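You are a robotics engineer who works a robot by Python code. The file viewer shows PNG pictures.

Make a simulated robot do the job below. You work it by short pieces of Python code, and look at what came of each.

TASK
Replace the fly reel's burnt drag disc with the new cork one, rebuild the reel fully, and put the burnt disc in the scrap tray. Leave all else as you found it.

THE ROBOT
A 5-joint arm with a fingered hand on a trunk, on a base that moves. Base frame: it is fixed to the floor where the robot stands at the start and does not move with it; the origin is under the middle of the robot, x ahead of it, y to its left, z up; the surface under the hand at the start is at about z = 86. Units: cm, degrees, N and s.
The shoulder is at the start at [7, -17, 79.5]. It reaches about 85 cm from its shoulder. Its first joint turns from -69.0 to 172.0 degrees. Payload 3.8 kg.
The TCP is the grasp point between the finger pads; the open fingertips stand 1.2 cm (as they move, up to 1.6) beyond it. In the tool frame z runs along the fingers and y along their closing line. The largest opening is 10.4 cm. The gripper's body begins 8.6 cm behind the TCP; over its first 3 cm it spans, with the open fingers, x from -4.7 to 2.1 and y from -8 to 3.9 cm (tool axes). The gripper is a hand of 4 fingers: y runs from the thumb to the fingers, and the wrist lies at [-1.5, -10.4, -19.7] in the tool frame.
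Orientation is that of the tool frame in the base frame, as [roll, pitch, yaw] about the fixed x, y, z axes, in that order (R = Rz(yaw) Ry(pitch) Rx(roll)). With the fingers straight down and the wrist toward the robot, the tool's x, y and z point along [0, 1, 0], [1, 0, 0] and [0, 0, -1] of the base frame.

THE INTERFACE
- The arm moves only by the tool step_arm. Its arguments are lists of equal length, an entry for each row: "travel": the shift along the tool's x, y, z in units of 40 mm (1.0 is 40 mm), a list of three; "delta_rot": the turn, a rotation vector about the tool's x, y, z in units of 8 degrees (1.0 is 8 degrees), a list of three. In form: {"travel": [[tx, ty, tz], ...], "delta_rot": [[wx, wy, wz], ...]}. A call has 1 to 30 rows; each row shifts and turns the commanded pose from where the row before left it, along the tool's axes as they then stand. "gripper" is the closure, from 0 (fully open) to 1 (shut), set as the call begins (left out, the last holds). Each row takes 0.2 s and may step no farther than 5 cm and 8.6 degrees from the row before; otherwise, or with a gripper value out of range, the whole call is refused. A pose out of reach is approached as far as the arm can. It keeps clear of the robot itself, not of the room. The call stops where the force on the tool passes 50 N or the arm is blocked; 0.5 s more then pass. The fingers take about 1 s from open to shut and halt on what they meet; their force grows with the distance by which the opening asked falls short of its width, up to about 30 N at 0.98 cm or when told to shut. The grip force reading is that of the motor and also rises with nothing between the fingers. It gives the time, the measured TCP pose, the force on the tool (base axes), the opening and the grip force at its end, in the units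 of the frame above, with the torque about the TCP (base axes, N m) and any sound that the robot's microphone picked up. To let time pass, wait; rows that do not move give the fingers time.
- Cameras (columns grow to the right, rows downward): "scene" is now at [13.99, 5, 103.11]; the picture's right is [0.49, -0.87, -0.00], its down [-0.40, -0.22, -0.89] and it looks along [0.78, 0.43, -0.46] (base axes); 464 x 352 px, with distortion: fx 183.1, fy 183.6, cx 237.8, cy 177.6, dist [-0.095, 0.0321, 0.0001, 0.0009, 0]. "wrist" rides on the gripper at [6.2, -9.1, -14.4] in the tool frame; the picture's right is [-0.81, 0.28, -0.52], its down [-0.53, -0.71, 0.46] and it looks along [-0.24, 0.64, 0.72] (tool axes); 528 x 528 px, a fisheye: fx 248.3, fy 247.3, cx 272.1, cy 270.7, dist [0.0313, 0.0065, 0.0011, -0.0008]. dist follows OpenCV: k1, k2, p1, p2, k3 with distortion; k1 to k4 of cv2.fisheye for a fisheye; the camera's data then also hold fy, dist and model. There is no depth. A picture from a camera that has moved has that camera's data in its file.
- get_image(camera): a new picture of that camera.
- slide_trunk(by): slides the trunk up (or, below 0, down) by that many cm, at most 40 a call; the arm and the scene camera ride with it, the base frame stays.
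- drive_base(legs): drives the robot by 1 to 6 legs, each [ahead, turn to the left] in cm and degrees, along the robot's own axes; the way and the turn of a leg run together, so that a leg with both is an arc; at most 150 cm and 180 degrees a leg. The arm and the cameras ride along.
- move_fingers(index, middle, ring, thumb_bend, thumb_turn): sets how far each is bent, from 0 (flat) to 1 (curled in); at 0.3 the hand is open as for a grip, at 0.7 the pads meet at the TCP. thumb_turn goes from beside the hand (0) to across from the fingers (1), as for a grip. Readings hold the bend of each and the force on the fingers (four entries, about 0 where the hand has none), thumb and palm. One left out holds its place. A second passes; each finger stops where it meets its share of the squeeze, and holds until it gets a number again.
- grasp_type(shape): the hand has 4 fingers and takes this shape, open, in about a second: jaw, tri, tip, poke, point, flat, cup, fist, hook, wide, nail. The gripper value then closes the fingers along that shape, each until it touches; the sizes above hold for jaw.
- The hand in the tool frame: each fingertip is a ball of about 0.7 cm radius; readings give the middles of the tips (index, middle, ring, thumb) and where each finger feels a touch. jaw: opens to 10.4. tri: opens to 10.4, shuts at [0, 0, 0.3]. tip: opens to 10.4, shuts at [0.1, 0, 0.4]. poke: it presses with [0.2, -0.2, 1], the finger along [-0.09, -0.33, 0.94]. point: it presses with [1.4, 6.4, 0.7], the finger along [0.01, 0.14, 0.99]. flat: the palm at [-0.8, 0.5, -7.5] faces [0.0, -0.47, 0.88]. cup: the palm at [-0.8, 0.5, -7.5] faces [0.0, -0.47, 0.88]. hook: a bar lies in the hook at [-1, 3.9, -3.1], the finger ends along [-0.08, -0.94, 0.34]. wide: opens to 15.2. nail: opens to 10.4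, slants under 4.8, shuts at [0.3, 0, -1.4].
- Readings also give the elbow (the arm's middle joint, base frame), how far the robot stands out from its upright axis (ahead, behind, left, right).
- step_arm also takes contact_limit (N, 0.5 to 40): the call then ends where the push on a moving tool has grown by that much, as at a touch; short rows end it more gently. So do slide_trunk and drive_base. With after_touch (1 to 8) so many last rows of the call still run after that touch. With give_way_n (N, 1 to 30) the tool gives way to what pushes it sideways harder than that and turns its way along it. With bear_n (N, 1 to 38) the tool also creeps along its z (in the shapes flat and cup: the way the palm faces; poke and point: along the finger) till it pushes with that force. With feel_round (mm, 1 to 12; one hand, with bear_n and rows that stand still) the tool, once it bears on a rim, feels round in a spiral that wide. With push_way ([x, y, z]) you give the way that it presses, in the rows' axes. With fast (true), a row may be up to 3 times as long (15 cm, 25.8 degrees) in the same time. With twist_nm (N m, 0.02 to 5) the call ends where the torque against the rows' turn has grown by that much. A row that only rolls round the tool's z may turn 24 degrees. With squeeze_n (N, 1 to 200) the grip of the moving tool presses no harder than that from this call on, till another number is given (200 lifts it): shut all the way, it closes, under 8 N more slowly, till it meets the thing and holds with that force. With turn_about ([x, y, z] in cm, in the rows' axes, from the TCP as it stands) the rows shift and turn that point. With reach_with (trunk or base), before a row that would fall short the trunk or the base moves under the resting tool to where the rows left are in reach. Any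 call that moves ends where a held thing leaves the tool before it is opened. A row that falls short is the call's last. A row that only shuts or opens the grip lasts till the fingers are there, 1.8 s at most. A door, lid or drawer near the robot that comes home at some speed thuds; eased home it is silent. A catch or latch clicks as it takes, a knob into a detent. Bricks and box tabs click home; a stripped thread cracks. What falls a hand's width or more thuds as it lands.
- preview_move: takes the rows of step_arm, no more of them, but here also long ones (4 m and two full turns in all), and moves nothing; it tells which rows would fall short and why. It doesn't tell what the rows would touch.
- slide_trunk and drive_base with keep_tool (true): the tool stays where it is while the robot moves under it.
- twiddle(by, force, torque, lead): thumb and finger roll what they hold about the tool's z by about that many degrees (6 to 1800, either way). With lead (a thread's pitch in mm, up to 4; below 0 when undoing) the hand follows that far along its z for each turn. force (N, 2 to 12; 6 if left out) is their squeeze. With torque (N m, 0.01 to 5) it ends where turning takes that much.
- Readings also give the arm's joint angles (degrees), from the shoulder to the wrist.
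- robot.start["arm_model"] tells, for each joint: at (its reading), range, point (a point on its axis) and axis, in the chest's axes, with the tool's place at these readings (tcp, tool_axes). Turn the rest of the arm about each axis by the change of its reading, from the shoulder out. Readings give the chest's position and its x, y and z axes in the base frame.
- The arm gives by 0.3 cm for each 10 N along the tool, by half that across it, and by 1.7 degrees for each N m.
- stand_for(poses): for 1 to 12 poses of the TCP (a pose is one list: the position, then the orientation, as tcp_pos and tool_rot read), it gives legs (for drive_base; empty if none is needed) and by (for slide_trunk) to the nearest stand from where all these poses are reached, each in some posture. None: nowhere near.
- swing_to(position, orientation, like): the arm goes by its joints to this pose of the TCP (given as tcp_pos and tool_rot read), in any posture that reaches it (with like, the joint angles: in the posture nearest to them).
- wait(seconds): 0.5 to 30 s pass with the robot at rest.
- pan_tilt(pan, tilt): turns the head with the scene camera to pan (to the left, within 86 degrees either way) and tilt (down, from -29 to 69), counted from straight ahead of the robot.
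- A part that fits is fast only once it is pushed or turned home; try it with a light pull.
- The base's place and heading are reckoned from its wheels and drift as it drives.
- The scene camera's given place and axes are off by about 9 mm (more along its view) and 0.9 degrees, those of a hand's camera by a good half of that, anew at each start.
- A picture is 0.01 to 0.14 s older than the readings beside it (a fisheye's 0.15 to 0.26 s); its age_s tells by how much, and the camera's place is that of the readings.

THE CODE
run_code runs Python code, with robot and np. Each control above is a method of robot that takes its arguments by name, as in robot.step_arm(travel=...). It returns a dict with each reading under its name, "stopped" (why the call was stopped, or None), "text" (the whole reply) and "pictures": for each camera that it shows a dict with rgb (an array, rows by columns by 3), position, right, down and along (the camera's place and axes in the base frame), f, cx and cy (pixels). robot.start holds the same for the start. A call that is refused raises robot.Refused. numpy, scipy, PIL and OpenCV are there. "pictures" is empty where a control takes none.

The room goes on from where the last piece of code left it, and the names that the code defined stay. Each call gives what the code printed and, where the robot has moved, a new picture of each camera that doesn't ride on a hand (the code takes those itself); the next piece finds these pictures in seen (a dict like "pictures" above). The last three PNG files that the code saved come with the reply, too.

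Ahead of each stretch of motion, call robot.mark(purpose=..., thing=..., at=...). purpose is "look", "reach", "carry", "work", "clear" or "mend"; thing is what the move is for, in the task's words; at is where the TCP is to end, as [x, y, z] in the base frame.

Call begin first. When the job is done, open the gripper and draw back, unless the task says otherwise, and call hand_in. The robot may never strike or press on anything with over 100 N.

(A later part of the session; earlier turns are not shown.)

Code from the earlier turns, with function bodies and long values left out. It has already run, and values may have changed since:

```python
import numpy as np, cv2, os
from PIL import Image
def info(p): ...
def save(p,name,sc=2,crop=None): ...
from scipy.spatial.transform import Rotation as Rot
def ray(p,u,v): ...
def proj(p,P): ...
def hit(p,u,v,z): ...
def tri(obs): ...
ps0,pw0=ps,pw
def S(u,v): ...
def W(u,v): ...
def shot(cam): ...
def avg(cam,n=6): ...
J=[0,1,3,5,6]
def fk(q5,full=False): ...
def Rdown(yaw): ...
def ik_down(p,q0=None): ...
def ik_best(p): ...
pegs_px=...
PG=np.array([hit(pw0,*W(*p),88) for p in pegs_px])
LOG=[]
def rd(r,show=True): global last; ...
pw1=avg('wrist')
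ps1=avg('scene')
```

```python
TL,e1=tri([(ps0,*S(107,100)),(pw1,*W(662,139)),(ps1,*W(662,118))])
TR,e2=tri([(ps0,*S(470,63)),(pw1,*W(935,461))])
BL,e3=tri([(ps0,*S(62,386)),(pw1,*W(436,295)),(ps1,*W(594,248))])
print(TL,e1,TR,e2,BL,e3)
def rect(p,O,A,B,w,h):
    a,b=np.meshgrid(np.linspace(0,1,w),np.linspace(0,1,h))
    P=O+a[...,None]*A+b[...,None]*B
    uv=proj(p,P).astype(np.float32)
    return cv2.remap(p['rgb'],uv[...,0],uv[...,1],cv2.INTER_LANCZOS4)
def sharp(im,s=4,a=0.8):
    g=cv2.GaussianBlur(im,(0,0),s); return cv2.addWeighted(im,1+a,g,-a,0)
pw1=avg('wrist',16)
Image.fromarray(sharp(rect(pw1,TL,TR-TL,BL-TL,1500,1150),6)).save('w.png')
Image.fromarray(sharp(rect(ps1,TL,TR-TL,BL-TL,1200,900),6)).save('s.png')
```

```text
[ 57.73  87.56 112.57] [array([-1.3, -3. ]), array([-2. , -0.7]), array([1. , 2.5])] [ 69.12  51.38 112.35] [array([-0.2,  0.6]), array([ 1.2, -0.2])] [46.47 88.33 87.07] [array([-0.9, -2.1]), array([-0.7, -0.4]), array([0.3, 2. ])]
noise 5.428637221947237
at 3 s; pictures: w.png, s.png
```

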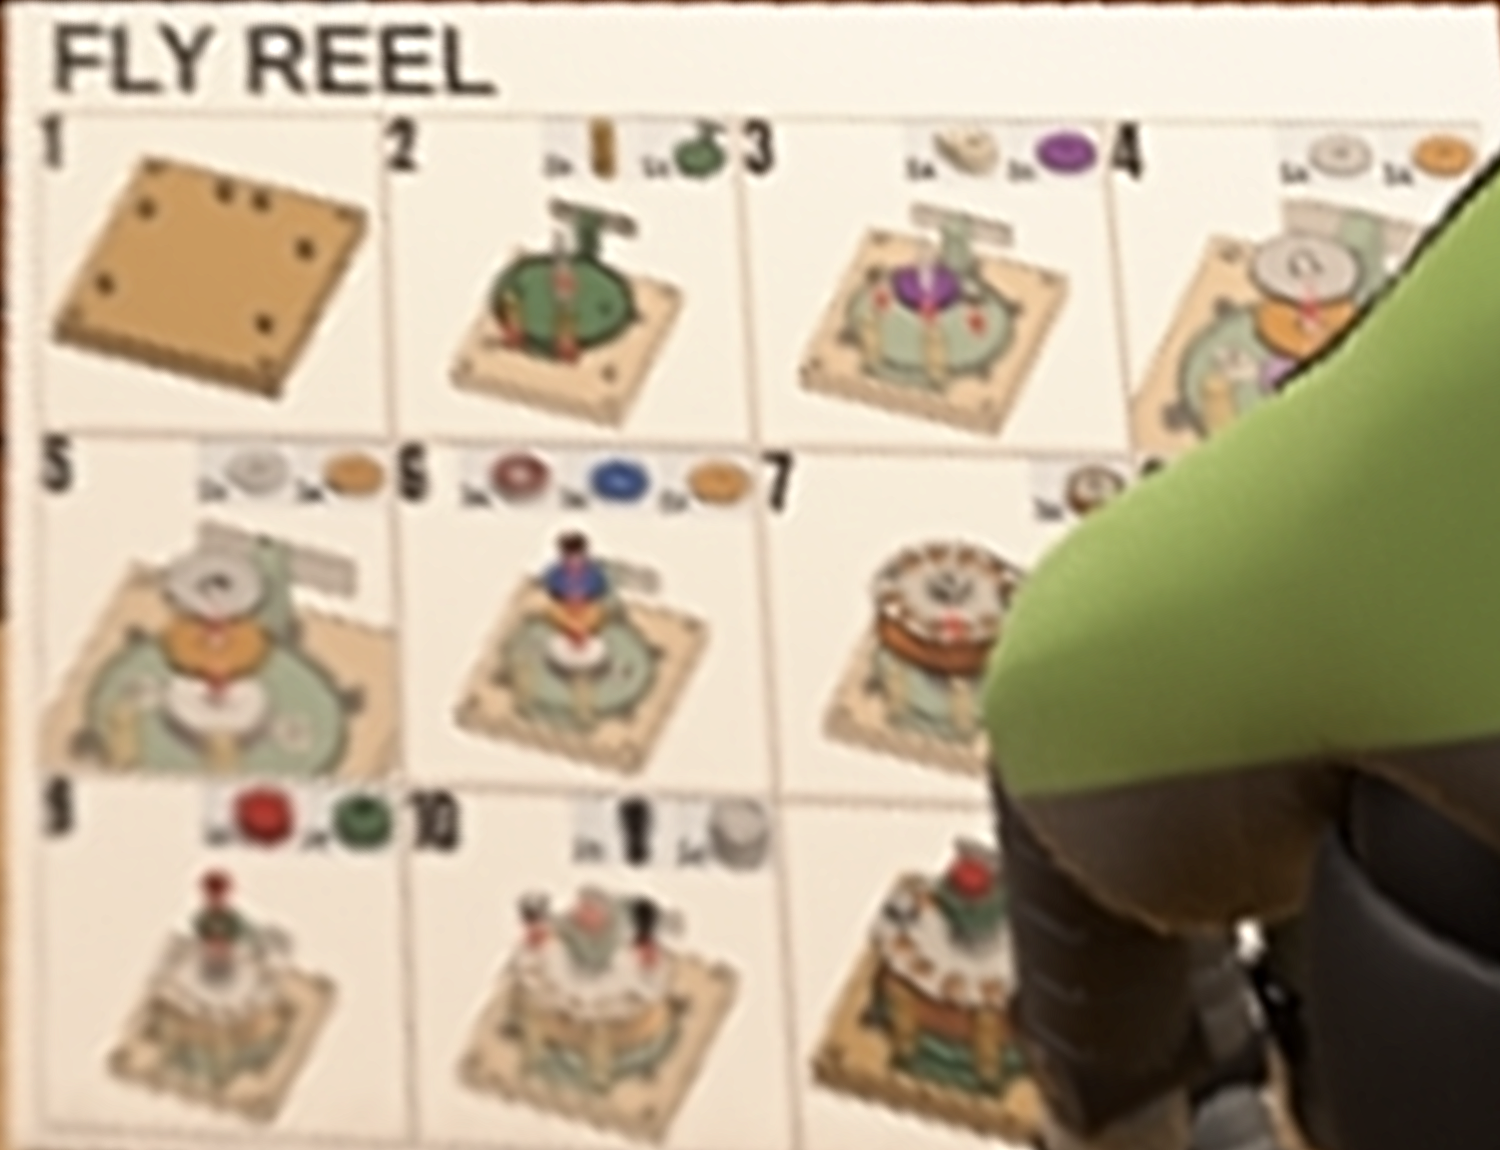

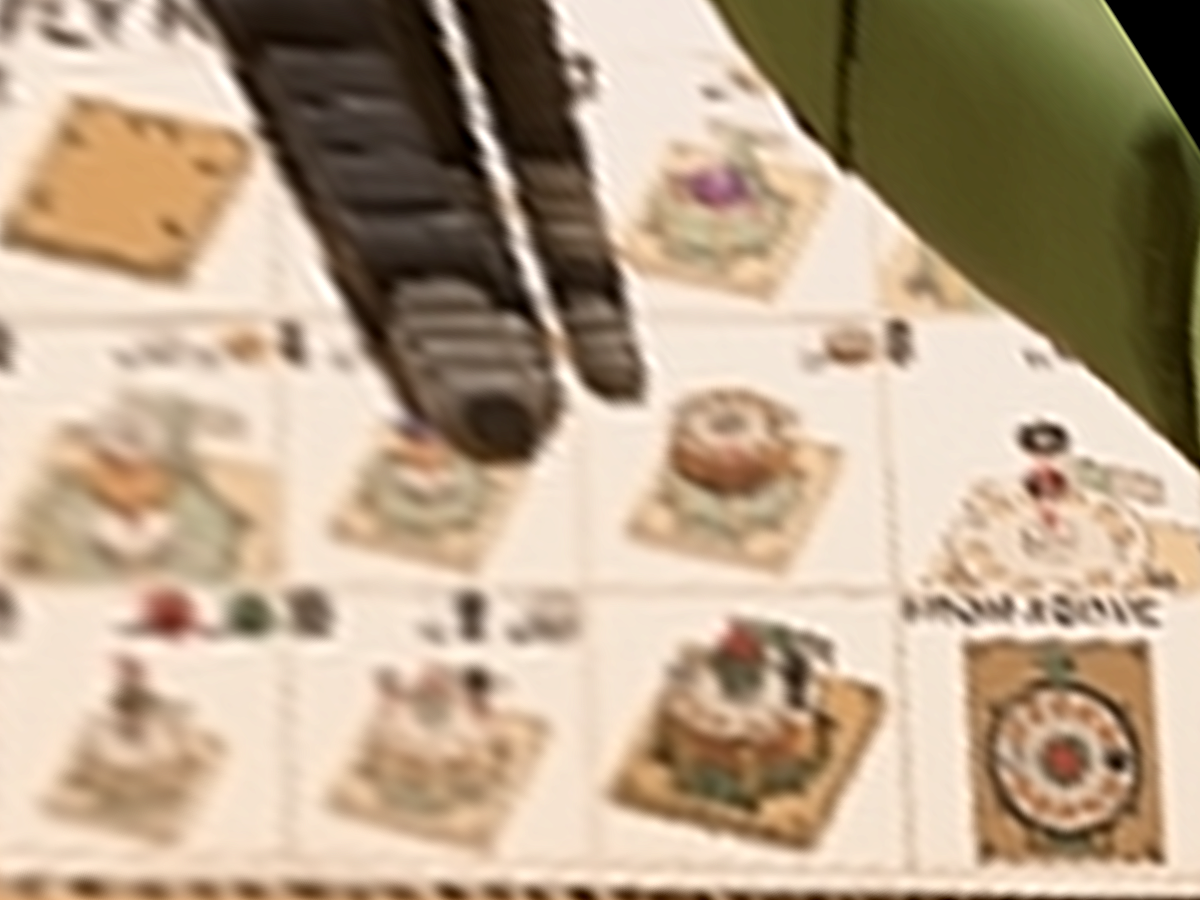

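```python
print(tri([(pw0,*W(113,543)),(pw1,*W(735,887))]),tri([(pw0,*W(415,501)),(pw1,*W(852,923))]),tri([(pw0,*W(63,438)),(pw1,*W(734,788))]))
print('leg',hit(pw1,*W(292,578),0),hit(ps0,343,336,0))
robot.mark(purpose='reach',thing='fly reel (working stand at the bench)',at=[68,59,141.7])
r=rd(robot.slide_trunk(by=40),False)
r=rd(robot.drive_base(legs=[[0,21.8],[39,0],[0,-53.5]]),False)
r=rd(robot.pan_tilt(pan=-20,tilt=58))
pw2=avg('wrist'); ps2=avg('scene')
save(pw2,'w.png',2); save(ps2,'s.png',3)
```

```text
(array([57.68, 24.93, 86.3 ]), [array([-0.1,  2.5]), array([ 1.1, -1.4])]) (array([72.13, 10.39, 87.53]), [array([-0.2,  1. ]), array([ 0.5, -0.5])]) (array([60.95, 33.15, 86.87]), [array([-0.1,  1.1]), array([ 0.5, -0.6])])
leg [42.72 93.14  0.  ] [ 70.93 -19.97   0.  ]
time: 15.3
tcp_pos: [67.79, 61.07, 141.68]
tool_rot: [-179.8, 0.0, 109.3]
contact_force: [-1.0, -0.5, 0.4]
torque: [0.01, -0.02, -0.02]
opening: 10.37
gripper_force: 0.1
shape: jaw
bend: [0.3, 0.3, 0.3, 0.3, 0.97]
finger forces: [0.0, 0.0, 0.1, 0.1, 0.0, 0.1]
fingertips: [[0.58, 5.81, 0.32], [-1.13, 5.94, 0.42], [-2.86, 5.83, -0.02], [0.03, -5.91, 0.21]]
joint angles: [126.8, -17.6, 0.0, 16.7, 0.0, -106.6, 17.6]
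elbow: [43.96, 42.11, 141.31]
trunk travel left (down, up): [-64.8, 29.2]
robot x, y, heading: [12.19, 38.02, 19.3]
stands out: [67.3, 27.2, 30.9, 30.9]
chest position: [12.5, 38.12, 119.5]
chest axes: [[0.9441, 0.3296, -0.0001], [-0.3296, 0.9441, 0.0001], [0.0001, 0.0, 1.0]]
head pan, tilt: [-20.1, 57.9]
noise 4.2147686563789
noise 0.6604391239326075
at 15 s; pictures: scene, w.png, s.png
```

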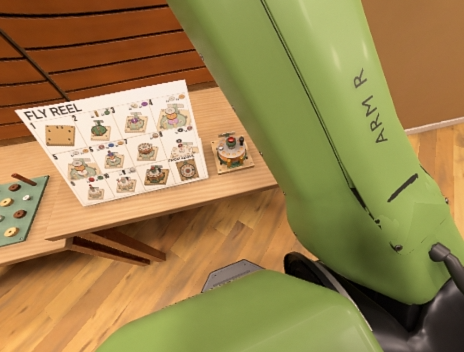

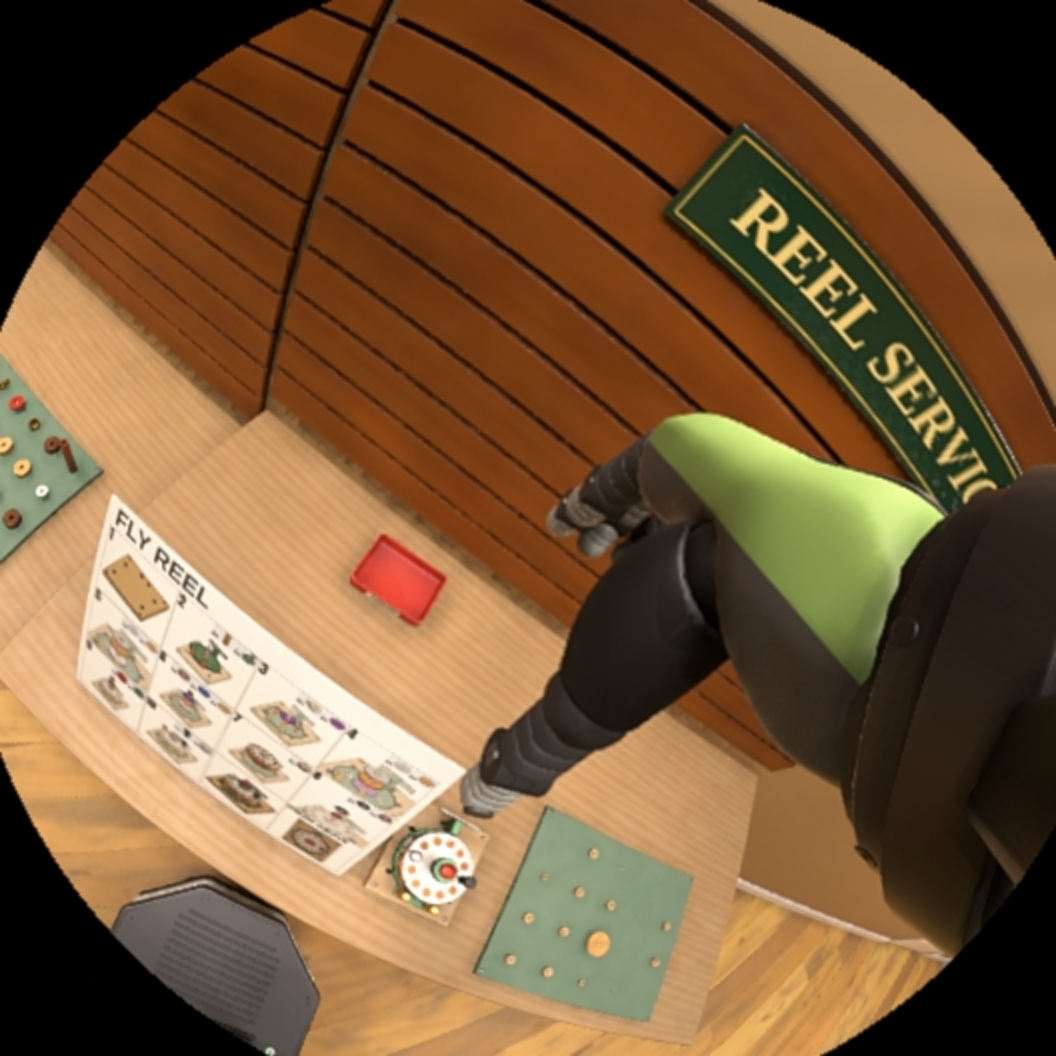

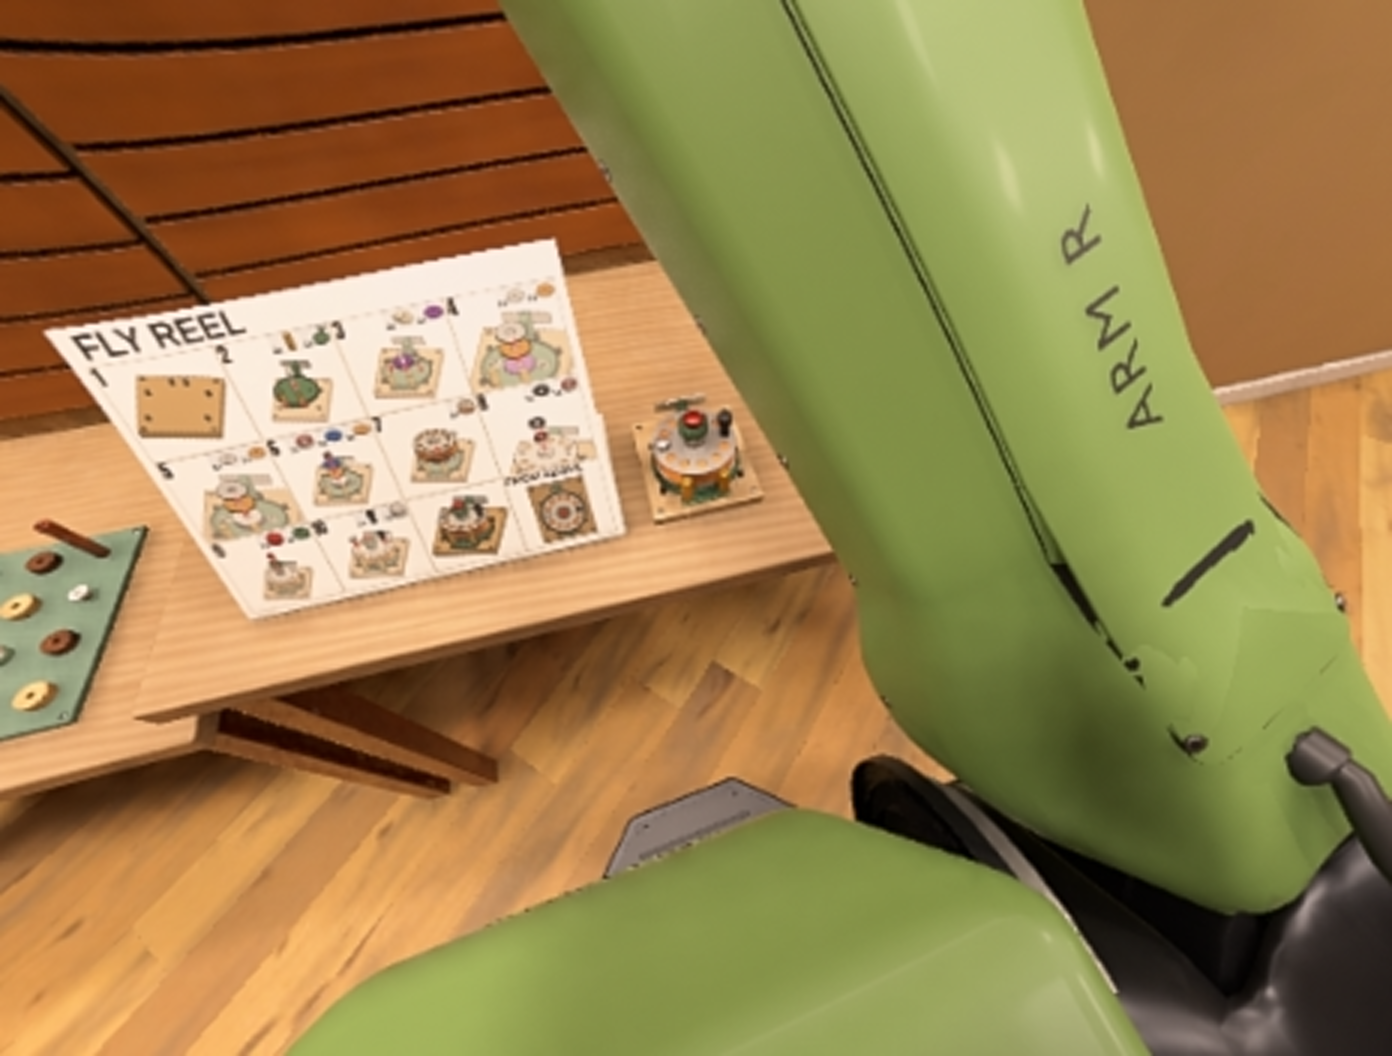

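```python
for n,a,z in [('tray',(398,580),87),('trayc1',(383,535),88.4),('trayc2',(446,578),88.4),('trayc3',(417,625),88.4),('trayc4',(350,578),88.4),('cap',(449,871),95),('cork',(598,943),88),('matFL',(474,972),86.8),('matBL',(548,806),86.8),('matBR',(692,878),86.8),('matFR',(648,1021),86.8),('pA',(655,962),88),('pB',(667,926),88),('sheetTR',(466,767),112.4),('sheetBR',(338,875),86.3),('wall',(263,412),86),('wall2',(757,773),86)]:
    print(n,hit(pw2,*W(*a),z))
def S3(u,v): return ((u+.5)/3-.5,(v+.5)/3-.5)
print(tri([(pw2,*W(449,871)),(ps2,*S3(692,419))]))
print(tri([(pw2,*W(449,871)),(pw0,*W(42,260))]))
def Rof(rot): return Rot.from_euler('xyz',rot,degrees=True).as_matrix()
def chest(r=None):
    r=r or last
    return np.array(r['chest position']),np.array(r['chest axes']).T
def q5(r=None): return np.array((r or last)['joint angles'])[J]
def fkw(q,C=None):
    c,Rc=C or chest(); P,R=fk(q); return c+Rc@P,Rc@R
P,R=fkw(q5()); print(P,last['tcp_pos'],Rot.from_matrix(R).as_euler('xyz',degrees=True),last['tool_rot'])
c,Rc=chest(); c=c+[0,0,15]
tgt=np.array([66,41,103.])
q,e,yaw,pts=ik_down(Rc.T@(tgt-c),np.array([20,0,100,-70,0.])); print(q,e,yaw+19.3,[c+Rc@p for p in pts])
for s in np.linspace(0,1,11):
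    qq=q5()*(1-s)+q*s; P,R,pts=fk(qq,True)
    print(round(s,1),c+Rc@P,Rot.from_matrix(Rc@R).as_euler('xyz',degrees=True),'elbow',c+Rc@pts[2],'wrist',c+Rc@pts[3])
```

```text
tray [93.92 73.64 87.  ]
trayc1 [96.46 80.62 88.4 ]
trayc2 [99.92 68.93 88.4 ]
trayc3 [90.45 66.34 88.4 ]
trayc4 [87.29 78.11 88.4 ]
cap [66.41 41.44 95.  ]
cork [72.44 11.52 88.  ]
matFL [58.23 25.99 86.8 ]
matBL [85.29 32.08 86.8 ]
matBR [92.78 -1.43 86.8 ]
matFR [65.98 -7.77 86.8 ]
pA [75.25 -1.28 88.  ]
pB [81.83  0.11 88.  ]
sheetTR [ 72.17  52.82 112.4 ]
sheetBR [57.24 49.41 86.3 ]
wall [ 94.96 112.31  86.  ]
wall2 [123.67  -8.38  86.  ]
(array([66.41, 41.47, 95.05]), [array([-0., -0.]), array([0., 0.])])
(array([66.48, 41.21, 94.33]), [array([-0.1,  0.1]), array([ 0.3, -0.1])])
[ 67.82  60.91 141.76] [67.79, 61.07, 141.68] [-179.89   -0.03  109.26] [-179.8, 0.0, 109.3]
[  18.06   -0.82  121.27 -102.34   -1.28] 8.71729946503237e-15 110.57734982143376 [array([ 22.42,  30.95, 134.51]), array([ 24.69,  24.42, 134.51]), array([ 37.13,  29.27, 103.15]), array([ 56.75,  35.93, 122.72]), array([ 59.85,  37.09, 118.33])]
0.0 [ 67.82  60.91 156.76] [-179.89   -0.03  109.26] elbow [ 44.11  42.07 156.26] wrist [ 58.5   56.06 176.5 ]
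0.1 [ 71.93  61.3  152.15] [-179.53   -2.45  110.97] elbow [ 48.13  42.46 151.44] wrist [ 63.17  55.44 171.88]
0.2 [ 75.37  61.04 146.81] [-179.38   -4.57  111.9 ] elbow [ 51.22  42.53 145.91] wrist [ 67.03  54.37 166.45]
0.3 [ 77.96  60.11 140.88] [-179.38   -6.23  112.19] elbow [ 53.26  42.21 139.87] wrist [ 69.87  52.88 160.43]
0.4 [ 79.54  58.57 134.58] [-179.45   -7.28  111.99] elbow [ 54.17  41.5  133.56] wrist [ 71.54  51.03 154.05]
0.5 [ 80.02  56.47 128.15] [-179.56   -7.67  111.47] elbow [ 53.91  40.37 127.21] wrist [ 71.96  48.86 147.57]
0.6 [ 79.33  53.88 121.85] [-179.68   -7.35  110.84] elbow [ 52.5   38.84 121.08] wrist [ 71.11  46.46 141.27]
0.7 [ 77.49  50.92 115.95] [-179.8    -6.34  110.26] elbow [ 49.99  36.92 115.4 ] wrist [ 69.04  43.89 135.42]
0.8 [ 74.57  47.7  110.71] [-179.9    -4.7   109.92] elbow [ 46.49  34.64 110.39] wrist [ 65.84  41.23 130.25]
0.9 [ 70.68  44.35 106.33] [-179.98   -2.55  109.97] elbow [ 42.14  32.07 106.26] wrist [ 61.68  38.56 125.97]
1.0 [ 66.  41. 103.] [-179.99   -0.    110.52] elbow [ 37.13  29.27 103.15] wrist [ 56.75  35.93 122.72]
at 15 s; pictures: none, as the robot has not moved
```

```python
def pose(r=None):
    r=r or last
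    return np.array(r['tcp_pos'],float),Rof(r['tool_rot'])
def rows_of(poses,start):
    P0,R0=start; tr=[];dr=[]
    for P,R in poses:
        tr.append((R0.T@(P-P0)/4).tolist()); dr.append((Rot.from_matrix(R0.T@R).as_rotvec(degrees=True)/8).tolist())
        P0,R0=P,R
    return tr,dr
def down_pose(P,q0=None):
    c,Rc=chest()
    q,e,yaw,pts=ik_down(Rc.T@(np.array(P,float)-c),np.array([20,0,100,-70,0.]) if q0 is None else q0)
    Pw,Rw=fkw(q)
    return q,e,np.degrees(np.arctan2(Rw[1,0],Rw[0,0]))
def ease(n):
    t=np.arange(1,n+1)/n; return 0.5*(t*t*(3-2*t))+0.5*t
robot.mark(purpose='reach',thing='fly reel (red cap)',at=[66.3,41.2,104])
r=rd(robot.slide_trunk(by=15),False)
print(last['chest position'],last['tcp_pos'],last['tool_rot'],q5())
qa=q5(); qb,e,yaw=down_pose([67,36,108]); print(qb,e,yaw)
poses=[]
for s in ease(20):
    qq=qa*(1-s)+qb*s
    w=np.sin(np.pi*s)
    qq[1]+=9*w; qq[4]-=9*w; qq[2]+=14*w; qq[0]-=7*w
    P,R=fkw(qq); poses.append((P,R)); print(P,Rot.from_matrix(R).as_euler('xyz',degrees=True))
tr,dr=rows_of(poses,pose())
print(np.linalg.norm(tr,axis=1).max()*4,np.linalg.norm(dr,axis=1).max()*8)
print(robot.preview_move(travel=tr,delta_rot=dr)['text'])
```

```text
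[12.59, 38.18, 134.5] [67.9, 60.9, 156.79] [-179.8, 0.0, 109.3] [ 126.7  -17.6   16.7 -106.5   17.6]
[  23.64    7.07  126.07 -113.37   10.8 ] 7.183104819488939e-10 97.73100599797083
[ 69.81  60.35 155.87] [179.66  -1.3  109.54]
[ 72.01  59.37 154.66] [179.04  -2.66 109.63]
[ 74.44  58.01 152.98] [178.27  -3.95 109.45]
[ 76.9   56.27 150.79] [177.37  -5.   108.94]
[ 79.18  54.16 148.08] [176.43  -5.64 108.09]
[ 81.08  51.8  144.93] [175.51  -5.79 106.97]
[ 82.43  49.31 141.44] [174.69  -5.41 105.67]
[ 83.15  46.86 137.77] [174.03  -4.59 104.33]
[ 83.21  44.6  134.05] [173.57  -3.46 103.08]
[ 82.68  42.62 130.42] [173.36  -2.2  102.01]
[ 81.67  40.98 126.96] [173.4   -1.01 101.16]
[ 80.28  39.69 123.72] [173.71  -0.02 100.5 ]
[ 78.64  38.7  120.74] [174.24   0.67 100.  ]
[ 76.84  37.97 118.04] [174.96   1.06  99.61]
[ 74.97  37.43 115.62] [175.82   1.17  99.26]
[ 73.11  37.02 113.5 ] [176.75   1.06  98.93]
[ 71.33  36.7  111.68] [177.69   0.83  98.6 ]
[ 69.67  36.43 110.16] [178.57   0.54  98.28]
[ 68.21  36.19 108.94] [179.35   0.25  97.99]
[ 67.    36.   108.01] [180.    -0.    97.73]
4.490564028034876 1.7677836846868862
every row is in reach
fingertips at the last pose, as now bent (base frame): [[72.5, 37.4, 107.6], [72.9, 35.7, 107.5], [73.1, 34.1, 107.9], [61.0, 35.3, 107.7]]
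at 17 s; pictures: scene
```

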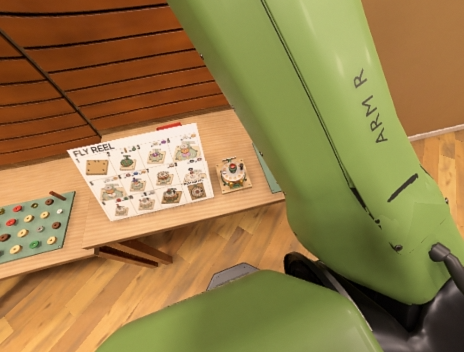

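```python
robot.mark(purpose='reach',thing='fly reel (red cap)',at=[67,36,108])
r=rd(robot.step_arm(travel=tr,delta_rot=dr))
CMD=poses[-1]
PICS=[]
def wpic(n=6,tag=''):
    L=[shot('wrist') for i in range(n)]
    p=dict(L[-1]); p['rgb']=np.mean([l['rgb'] for l in L],0).round().astype(np.uint8)
    p['r']={k:v for k,v in last.items() if k!='pictures'}; p['tag']=tag
    PICS.append(p); return p
p=wpic(tag='first hover'); save(p,'w.png',2)
P,R=pose(); print(R.T@(p['position']-P),R.T@p['right'],R.T@p['down'],R.T@p['along'],p['age_s'])
print(fkw(q5())[0])
```

```text
time: 21.7
tcp_pos: [66.71, 36.0, 107.83]
tool_rot: [179.9, -0.1, 97.7]
contact_force: [-0.7, -0.6, -1.1]
torque: [0.0, 0.0, -0.03]
opening: 10.37
gripper_force: 0.1
shape: jaw
bend: [0.3, 0.3, 0.3, 0.3, 0.97]
finger forces: [0.0, 0.0, 0.1, 0.0, 0.0, 0.0]
fingertips: [[0.58, 5.81, 0.32], [-1.13, 5.94, 0.42], [-2.86, 5.83, -0.02], [0.03, -5.91, 0.21]]
joint angles: [23.3, 7.0, 0.0, 126.2, 0.0, -113.0, 10.8]
elbow: [41.17, 25.69, 104.8]
joints allow a turn about the tool's z of: [0.0, 0.0]
trunk travel left (down, up): [-79.8, 14.2]
robot x, y, heading: [12.19, 38.02, 19.3]
stands out: [58.0, 27.2, 30.9, 30.9]
chest position: [12.56, 38.09, 134.38]
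chest axes: [[0.9441, 0.3296, 0.0002], [-0.3296, 0.9441, 0.0002], [-0.0001, -0.0003, 1.0]]
head pan, tilt: [-20.1, 57.9]
[  6.28  -8.97 -14.29] [-0.81  0.28 -0.52] [-0.54 -0.71  0.45] [-0.24  0.64  0.73] 0.249
[ 66.91  35.96 107.75]
at 22 s; pictures: scene, w.png
```

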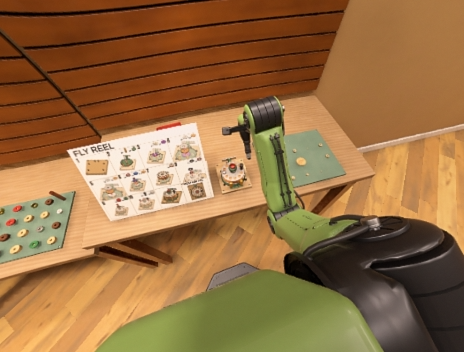

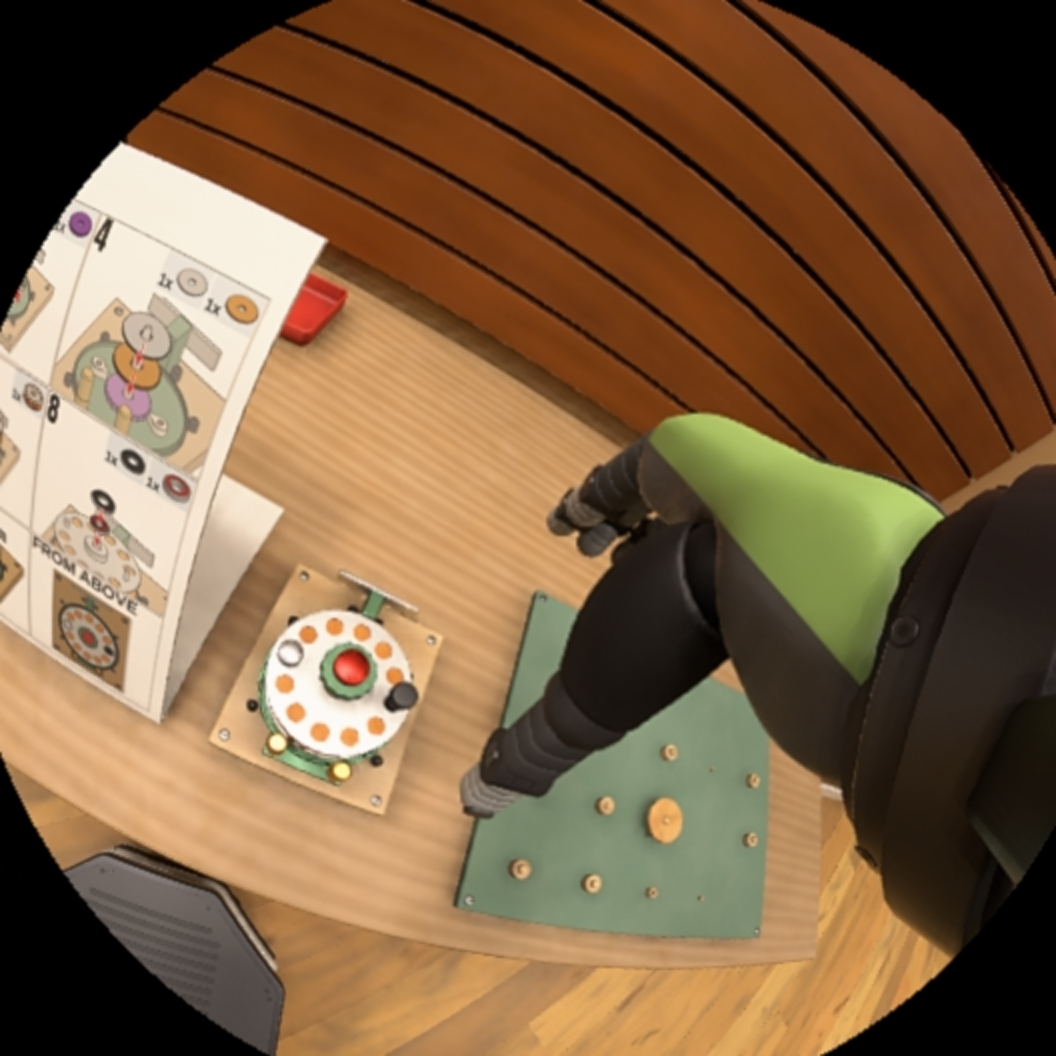

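```python
p=wpic(16,'first hover'); PICS.pop(0)
def zoom(p,P,half,name,n=900,sh=0.5,up=(0.974,0.225,0),pts=None,ret=False):
    # virtual pinhole view toward P, 'half' cm half width at P
    o=np.array(p['position']); a=np.array(P,float)-o; D=np.linalg.norm(a); a/=D
    upv=np.array(up,float); rt=np.cross(a,upv); rt/=np.linalg.norm(rt); dn=np.cross(a,rt)
    g=np.linspace(-half,half,n); X,Y=np.meshgrid(g,g)
    Q=o+a*D+X[...,None]*rt+Y[...,None]*dn
    uv=proj(p,Q).astype(np.float32)
    im=cv2.remap(p['rgb'],uv[...,0],uv[...,1],cv2.INTER_LANCZOS4)
    sc=n/(2*half)/(p['f']/D)
    if sh: im=sharp(im,sc*0.9,sh)
    if pts is not None:
        for Qp in pts:
            d=np.array(Qp)-o; d=d*D/(d@a)
            x=(d@rt+half)/(2*half)*(n-1); y=(d@dn+half)/(2*half)*(n-1)
            cv2.circle(im,(int(round(x*8)),int(round(y*8))),10,(0,255,255),-1,cv2.LINE_AA,3)
    def back(x,y):
        Qp=o+a*D+(x/(n-1)*2-1)*half*rt+(y/(n-1)*2-1)*half*dn
        return tuple(proj(p,Qp))
    if name: Image.fromarray(im).save(name)
    return (im,back) if ret else back
zoom(p,[66.3,41.2,91],8,'w.png',1100)
save(p,'s.png',6,(0,100,150,360))
for pp,rr in [(pw0,robot.start),(pw1,LOG[0]),(pw2,LOG[3]),(p,last)]:
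    P,R=pose(rr); 
    with np.printoptions(precision=4): print(R.T@(pp['position']-P),R.T@pp['right'],R.T@pp['down'],R.T@pp['along'])
```

```text
[  6.26    -9.3249 -14.4063] [-0.8112  0.276  -0.5154] [-0.5319 -0.7146  0.4545] [-0.2428  0.6428  0.7265]
[  6.2736  -9.047  -14.3942] [-0.8105  0.2737 -0.518 ] [-0.5317 -0.7145  0.4546] [-0.2456  0.6439  0.7246]
[  6.2074  -9.0018 -14.4287] [-0.8111  0.2735 -0.517 ] [-0.5315 -0.7135  0.4565] [-0.2441  0.645   0.7242]
[  6.2763  -8.9686 -14.2947] [-0.8095  0.2785 -0.5168] [-0.5351 -0.7124  0.4541] [-0.2417  0.6442  0.7257]
at 22 s; pictures: w.png, s.png
```

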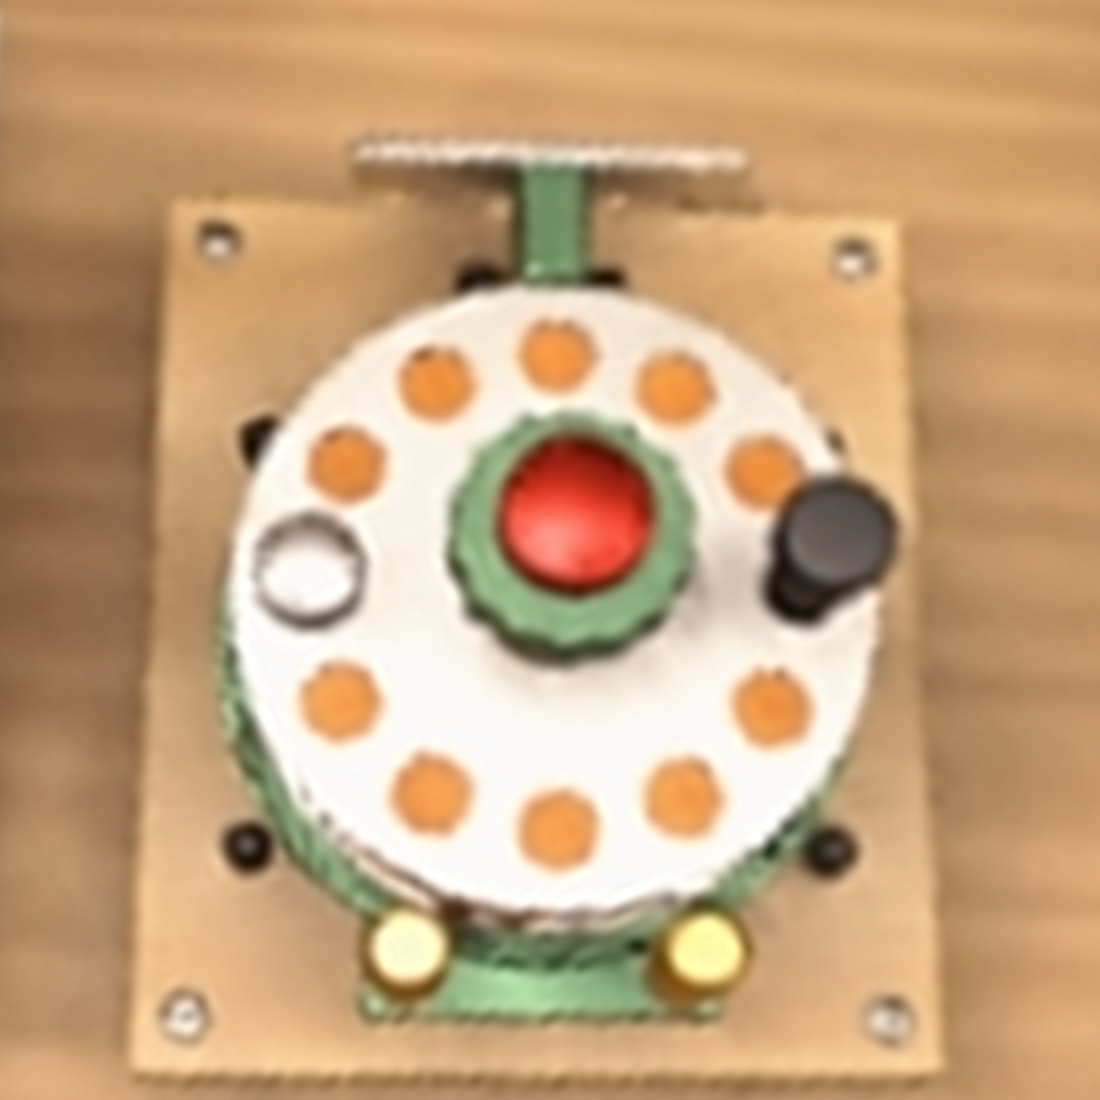

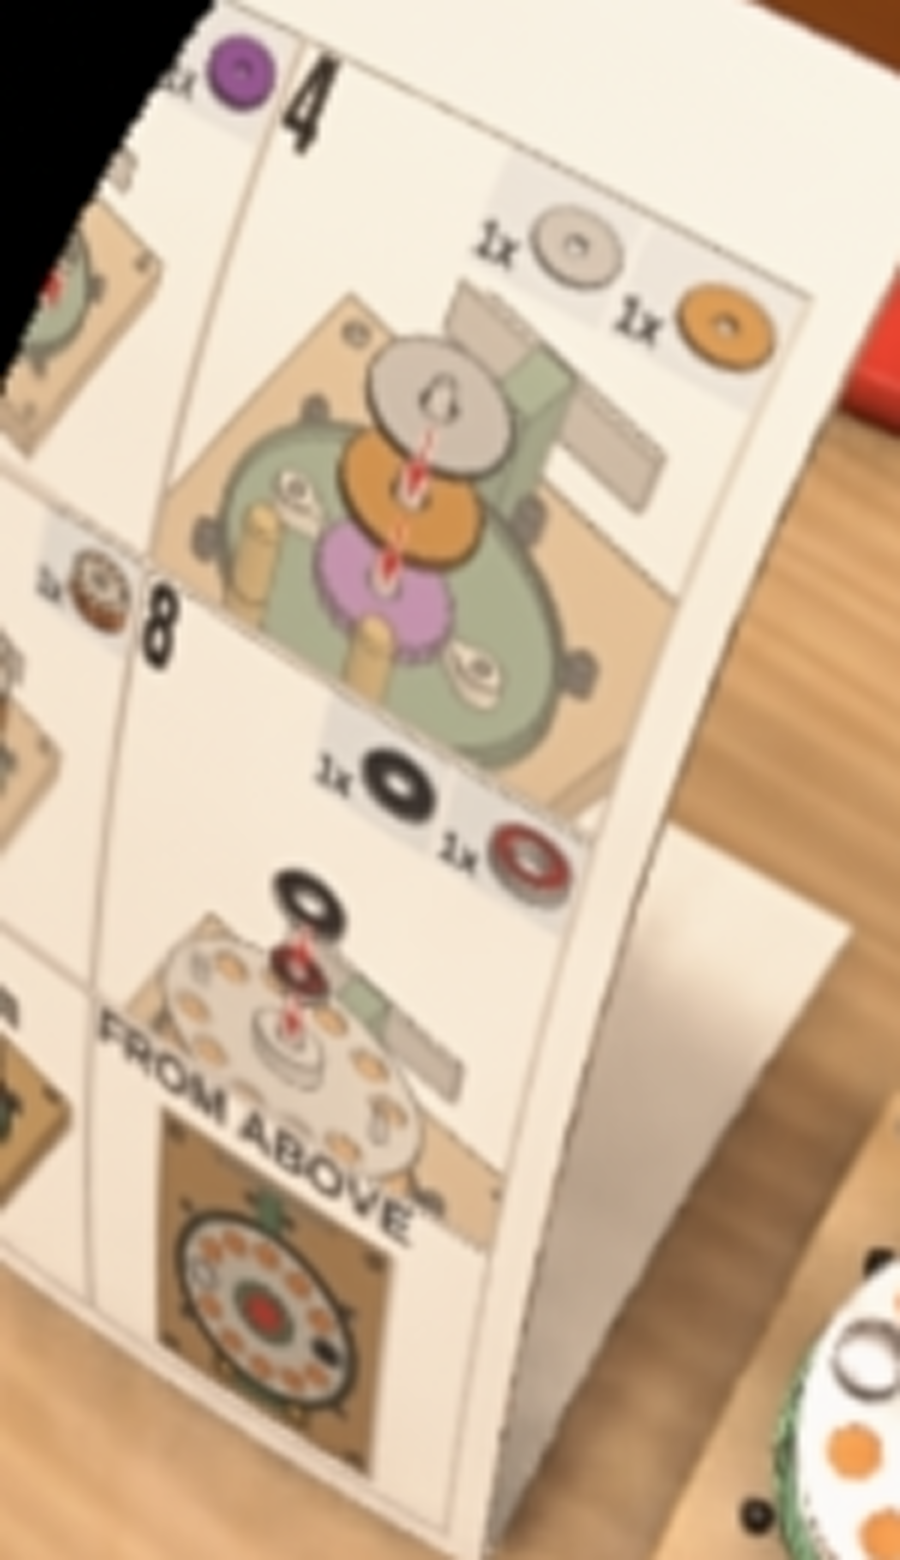

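```python
MOUNT=[]
for pp,rr in [(pw0,robot.start),(pw1,LOG[0]),(pw2,LOG[3]),(p,last)]:
    P,R=pose(rr); Rc_=np.c_[pp['right'],pp['down'],pp['along']]
    MOUNT.append((R.T@(pp['position']-P),R.T@Rc_))
def mount():
    t=np.mean([m[0] for m in MOUNT],0); R=Rot.from_matrix([m[1] for m in MOUNT]).mean().as_matrix(); return t,R
def campose(p):
    t,Rm=mount(); Rc_=Rot.from_matrix(np.c_[p['right'],p['down'],p['along']]).as_matrix()
    R=Rc_@Rm.T; return np.array(p['position'])-R@t,R
def eul(R): return Rot.from_matrix(R).as_euler('xyz',degrees=True)
P,R=campose(p); print(P,eul(R),'cmd',CMD[0],eul(CMD[1]))
print('cap',hit(p,*W(351,666),94.6))
def yaw_at(P): 
    q,e,yaw=down_pose(P)
    if e>0.02: print('OUT OF REACH',P,e,q)
    return yaw
def line(Pa,Pb,n): return [Pa+(Pb-Pa)*s for s in ease(n)]
def go(pts,show=False,**kw):
    global CMD
    poses=[(np.array(P,float),Rdown(yaw_at(P))) for P in pts]
    tr,dr=rows_of(poses,CMD)
    r=rd(robot.step_arm(travel=tr,delta_rot=dr,**kw),show)
    CMD=poses[-1]
    return r
def wpic(n=8,tag=''):
    L=[shot('wrist') for i in range(n)]
    p=dict(L[-1]); p['rgb']=np.mean([l['rgb'] for l in L],0).round().astype(np.uint8)
    p['r']={k:v for k,v in last.items() if k!='pictures'}; p['tag']=tag; p['cmd']=CMD
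    P,R=pose(); MOUNT.append((R.T@(p['position']-P),R.T@np.c_[p['right'],p['down'],p['along']]))
    PICS.append(p); P,R=campose(p)
    print('pic',len(PICS)-1,tag,'tool',P,eul(R),'cmd',CMD[0],eul(CMD[1]))
    return p
robot.mark(purpose='reach',thing='fly reel (red cap)',at=[66.3,41.3,99])
r=rd(robot.grasp_type(shape='tip'))
r=go(line(CMD[0],np.array([66.3,41.3,99.]),6),show=True,gripper=0.62)
p=wpic(tag='over cap'); save(p,'w.png',2)
```

```text
[ 66.83  36.06 107.74] [179.95  -0.08  97.89] cmd [ 67.    36.   108.01] [180.    -0.    97.73]
cap [65.81 40.99 94.6 ]
time: 22.6
tcp_pos: [66.76, 36.02, 107.85]
tool_rot: [-180.0, -0.1, 97.7]
contact_force: [-0.7, -0.2, 0.2]
torque: [0.02, 0.02, 0.0]
opening: 10.31
gripper_force: 0.0
shape: tip
bend: [0.31, 0.92, 0.92, 0.3, 0.97]
finger forces: [0.1, 0.0, 0.0, 0.1, 0.0, 0.0]
fingertips: [[0.05, 5.79, 0.3], [-0.85, -0.32, -4.59], [-2.5, -0.76, -5.13], [0.03, -5.91, 0.21]]
joint angles: [23.4, 7.0, 0.0, 126.1, 0.0, -113.1, 10.8]
elbow: [41.34, 25.92, 104.55]
trunk travel left (down, up): [-79.8, 14.2]
robot x, y, heading: [12.19, 38.02, 19.3]
stands out: [57.3, 27.2, 30.9, 30.9]
chest position: [12.58, 38.11, 134.38]
chest axes: [[0.9441, 0.3296, 0.0], [-0.3296, 0.9441, 0.0001], [0.0, -0.0001, 1.0]]
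head pan, tilt: [-20.1, 57.9]
time: 24.5
tcp_pos: [66.13, 41.42, 98.88]
tool_rot: [-179.8, -0.2, 111.0]
contact_force: [0.1, 0.3, -0.2]
torque: [0.02, -0.01, -0.01]
opening: 3.98
gripper_force: 0.0
shape: tip
bend: [0.55, 0.93, 0.95, 0.55, 1.0]
finger forces: [0.1, 0.0, 0.0, 0.1, 0.0, 0.1]
fingertips: [[0.04, 2.59, 0.38], [-0.99, -0.37, -4.75], [-2.46, -0.71, -5.54], [0.04, -2.77, 0.36]]
joint angles: [14.1, -1.3, 0.0, 117.3, 0.0, -94.5, -1.8]
elbow: [34.91, 28.46, 102.19]
joints allow a turn about the tool's z of: [0.0, 0.0]
trunk travel left (down, up): [-79.8, 14.2]
robot x, y, heading: [12.19, 38.02, 19.3]
stands out: [56.7, 27.2, 30.9, 30.9]
chest position: [12.58, 38.1, 134.38]
chest axes: [[0.9441, 0.3296, 0.0], [-0.3296, 0.9441, 0.0002], [0.0001, -0.0002, 1.0]]
head pan, tilt: [-20.1, 57.9]
pic 1 over cap tool [66.02 41.54 98.93] [-179.92   -0.21  111.06] cmd [66.3 41.3 99. ] [180.     0.   110.93]
at 24 s; pictures: scene, w.png
```

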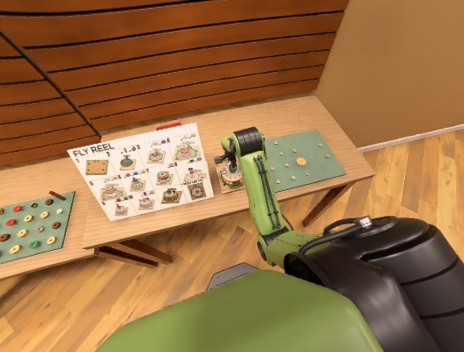

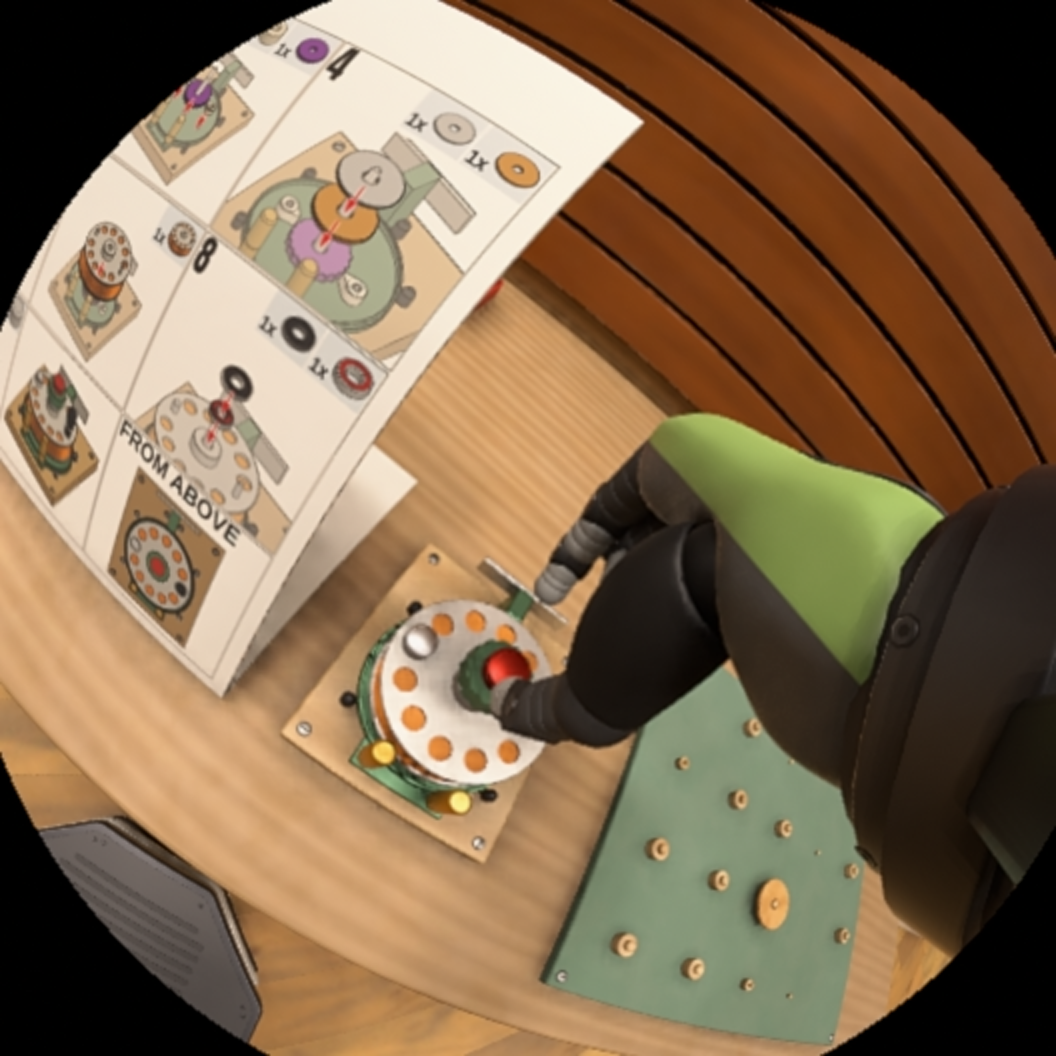

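```python
def toolpt(p,t):
    P,R=campose(p); return P+R@np.array(t,float)
def sphere_pts(p,C,r,n=24):
    a=C-np.array(p['position']); a/=np.linalg.norm(a); e1=np.cross(a,[0,0,1.]); e1/=np.linalg.norm(e1); e2=np.cross(a,e1)
    return [C+r*(np.cos(t)*e1+np.sin(t)*e2) for t in np.linspace(0,2*np.pi,n,endpoint=False)]
ims=[]
for p in PICS[:2]:
    for k in (0,3):
        C=toolpt(p,p['r']['fingertips'][k])
        im,_=zoom(p,C,2.2,None,550,pts=sphere_pts(p,C,0.7)+[C],ret=True); ims.append(im)
Image.fromarray(np.vstack([np.hstack(ims[:2]),np.hstack(ims[2:])])).save('w.png')
zoom(PICS[1],[66,41.2,92],6.5,'s.png',1100)
```

```text
at 24 s; pictures: w.png, s.png
```

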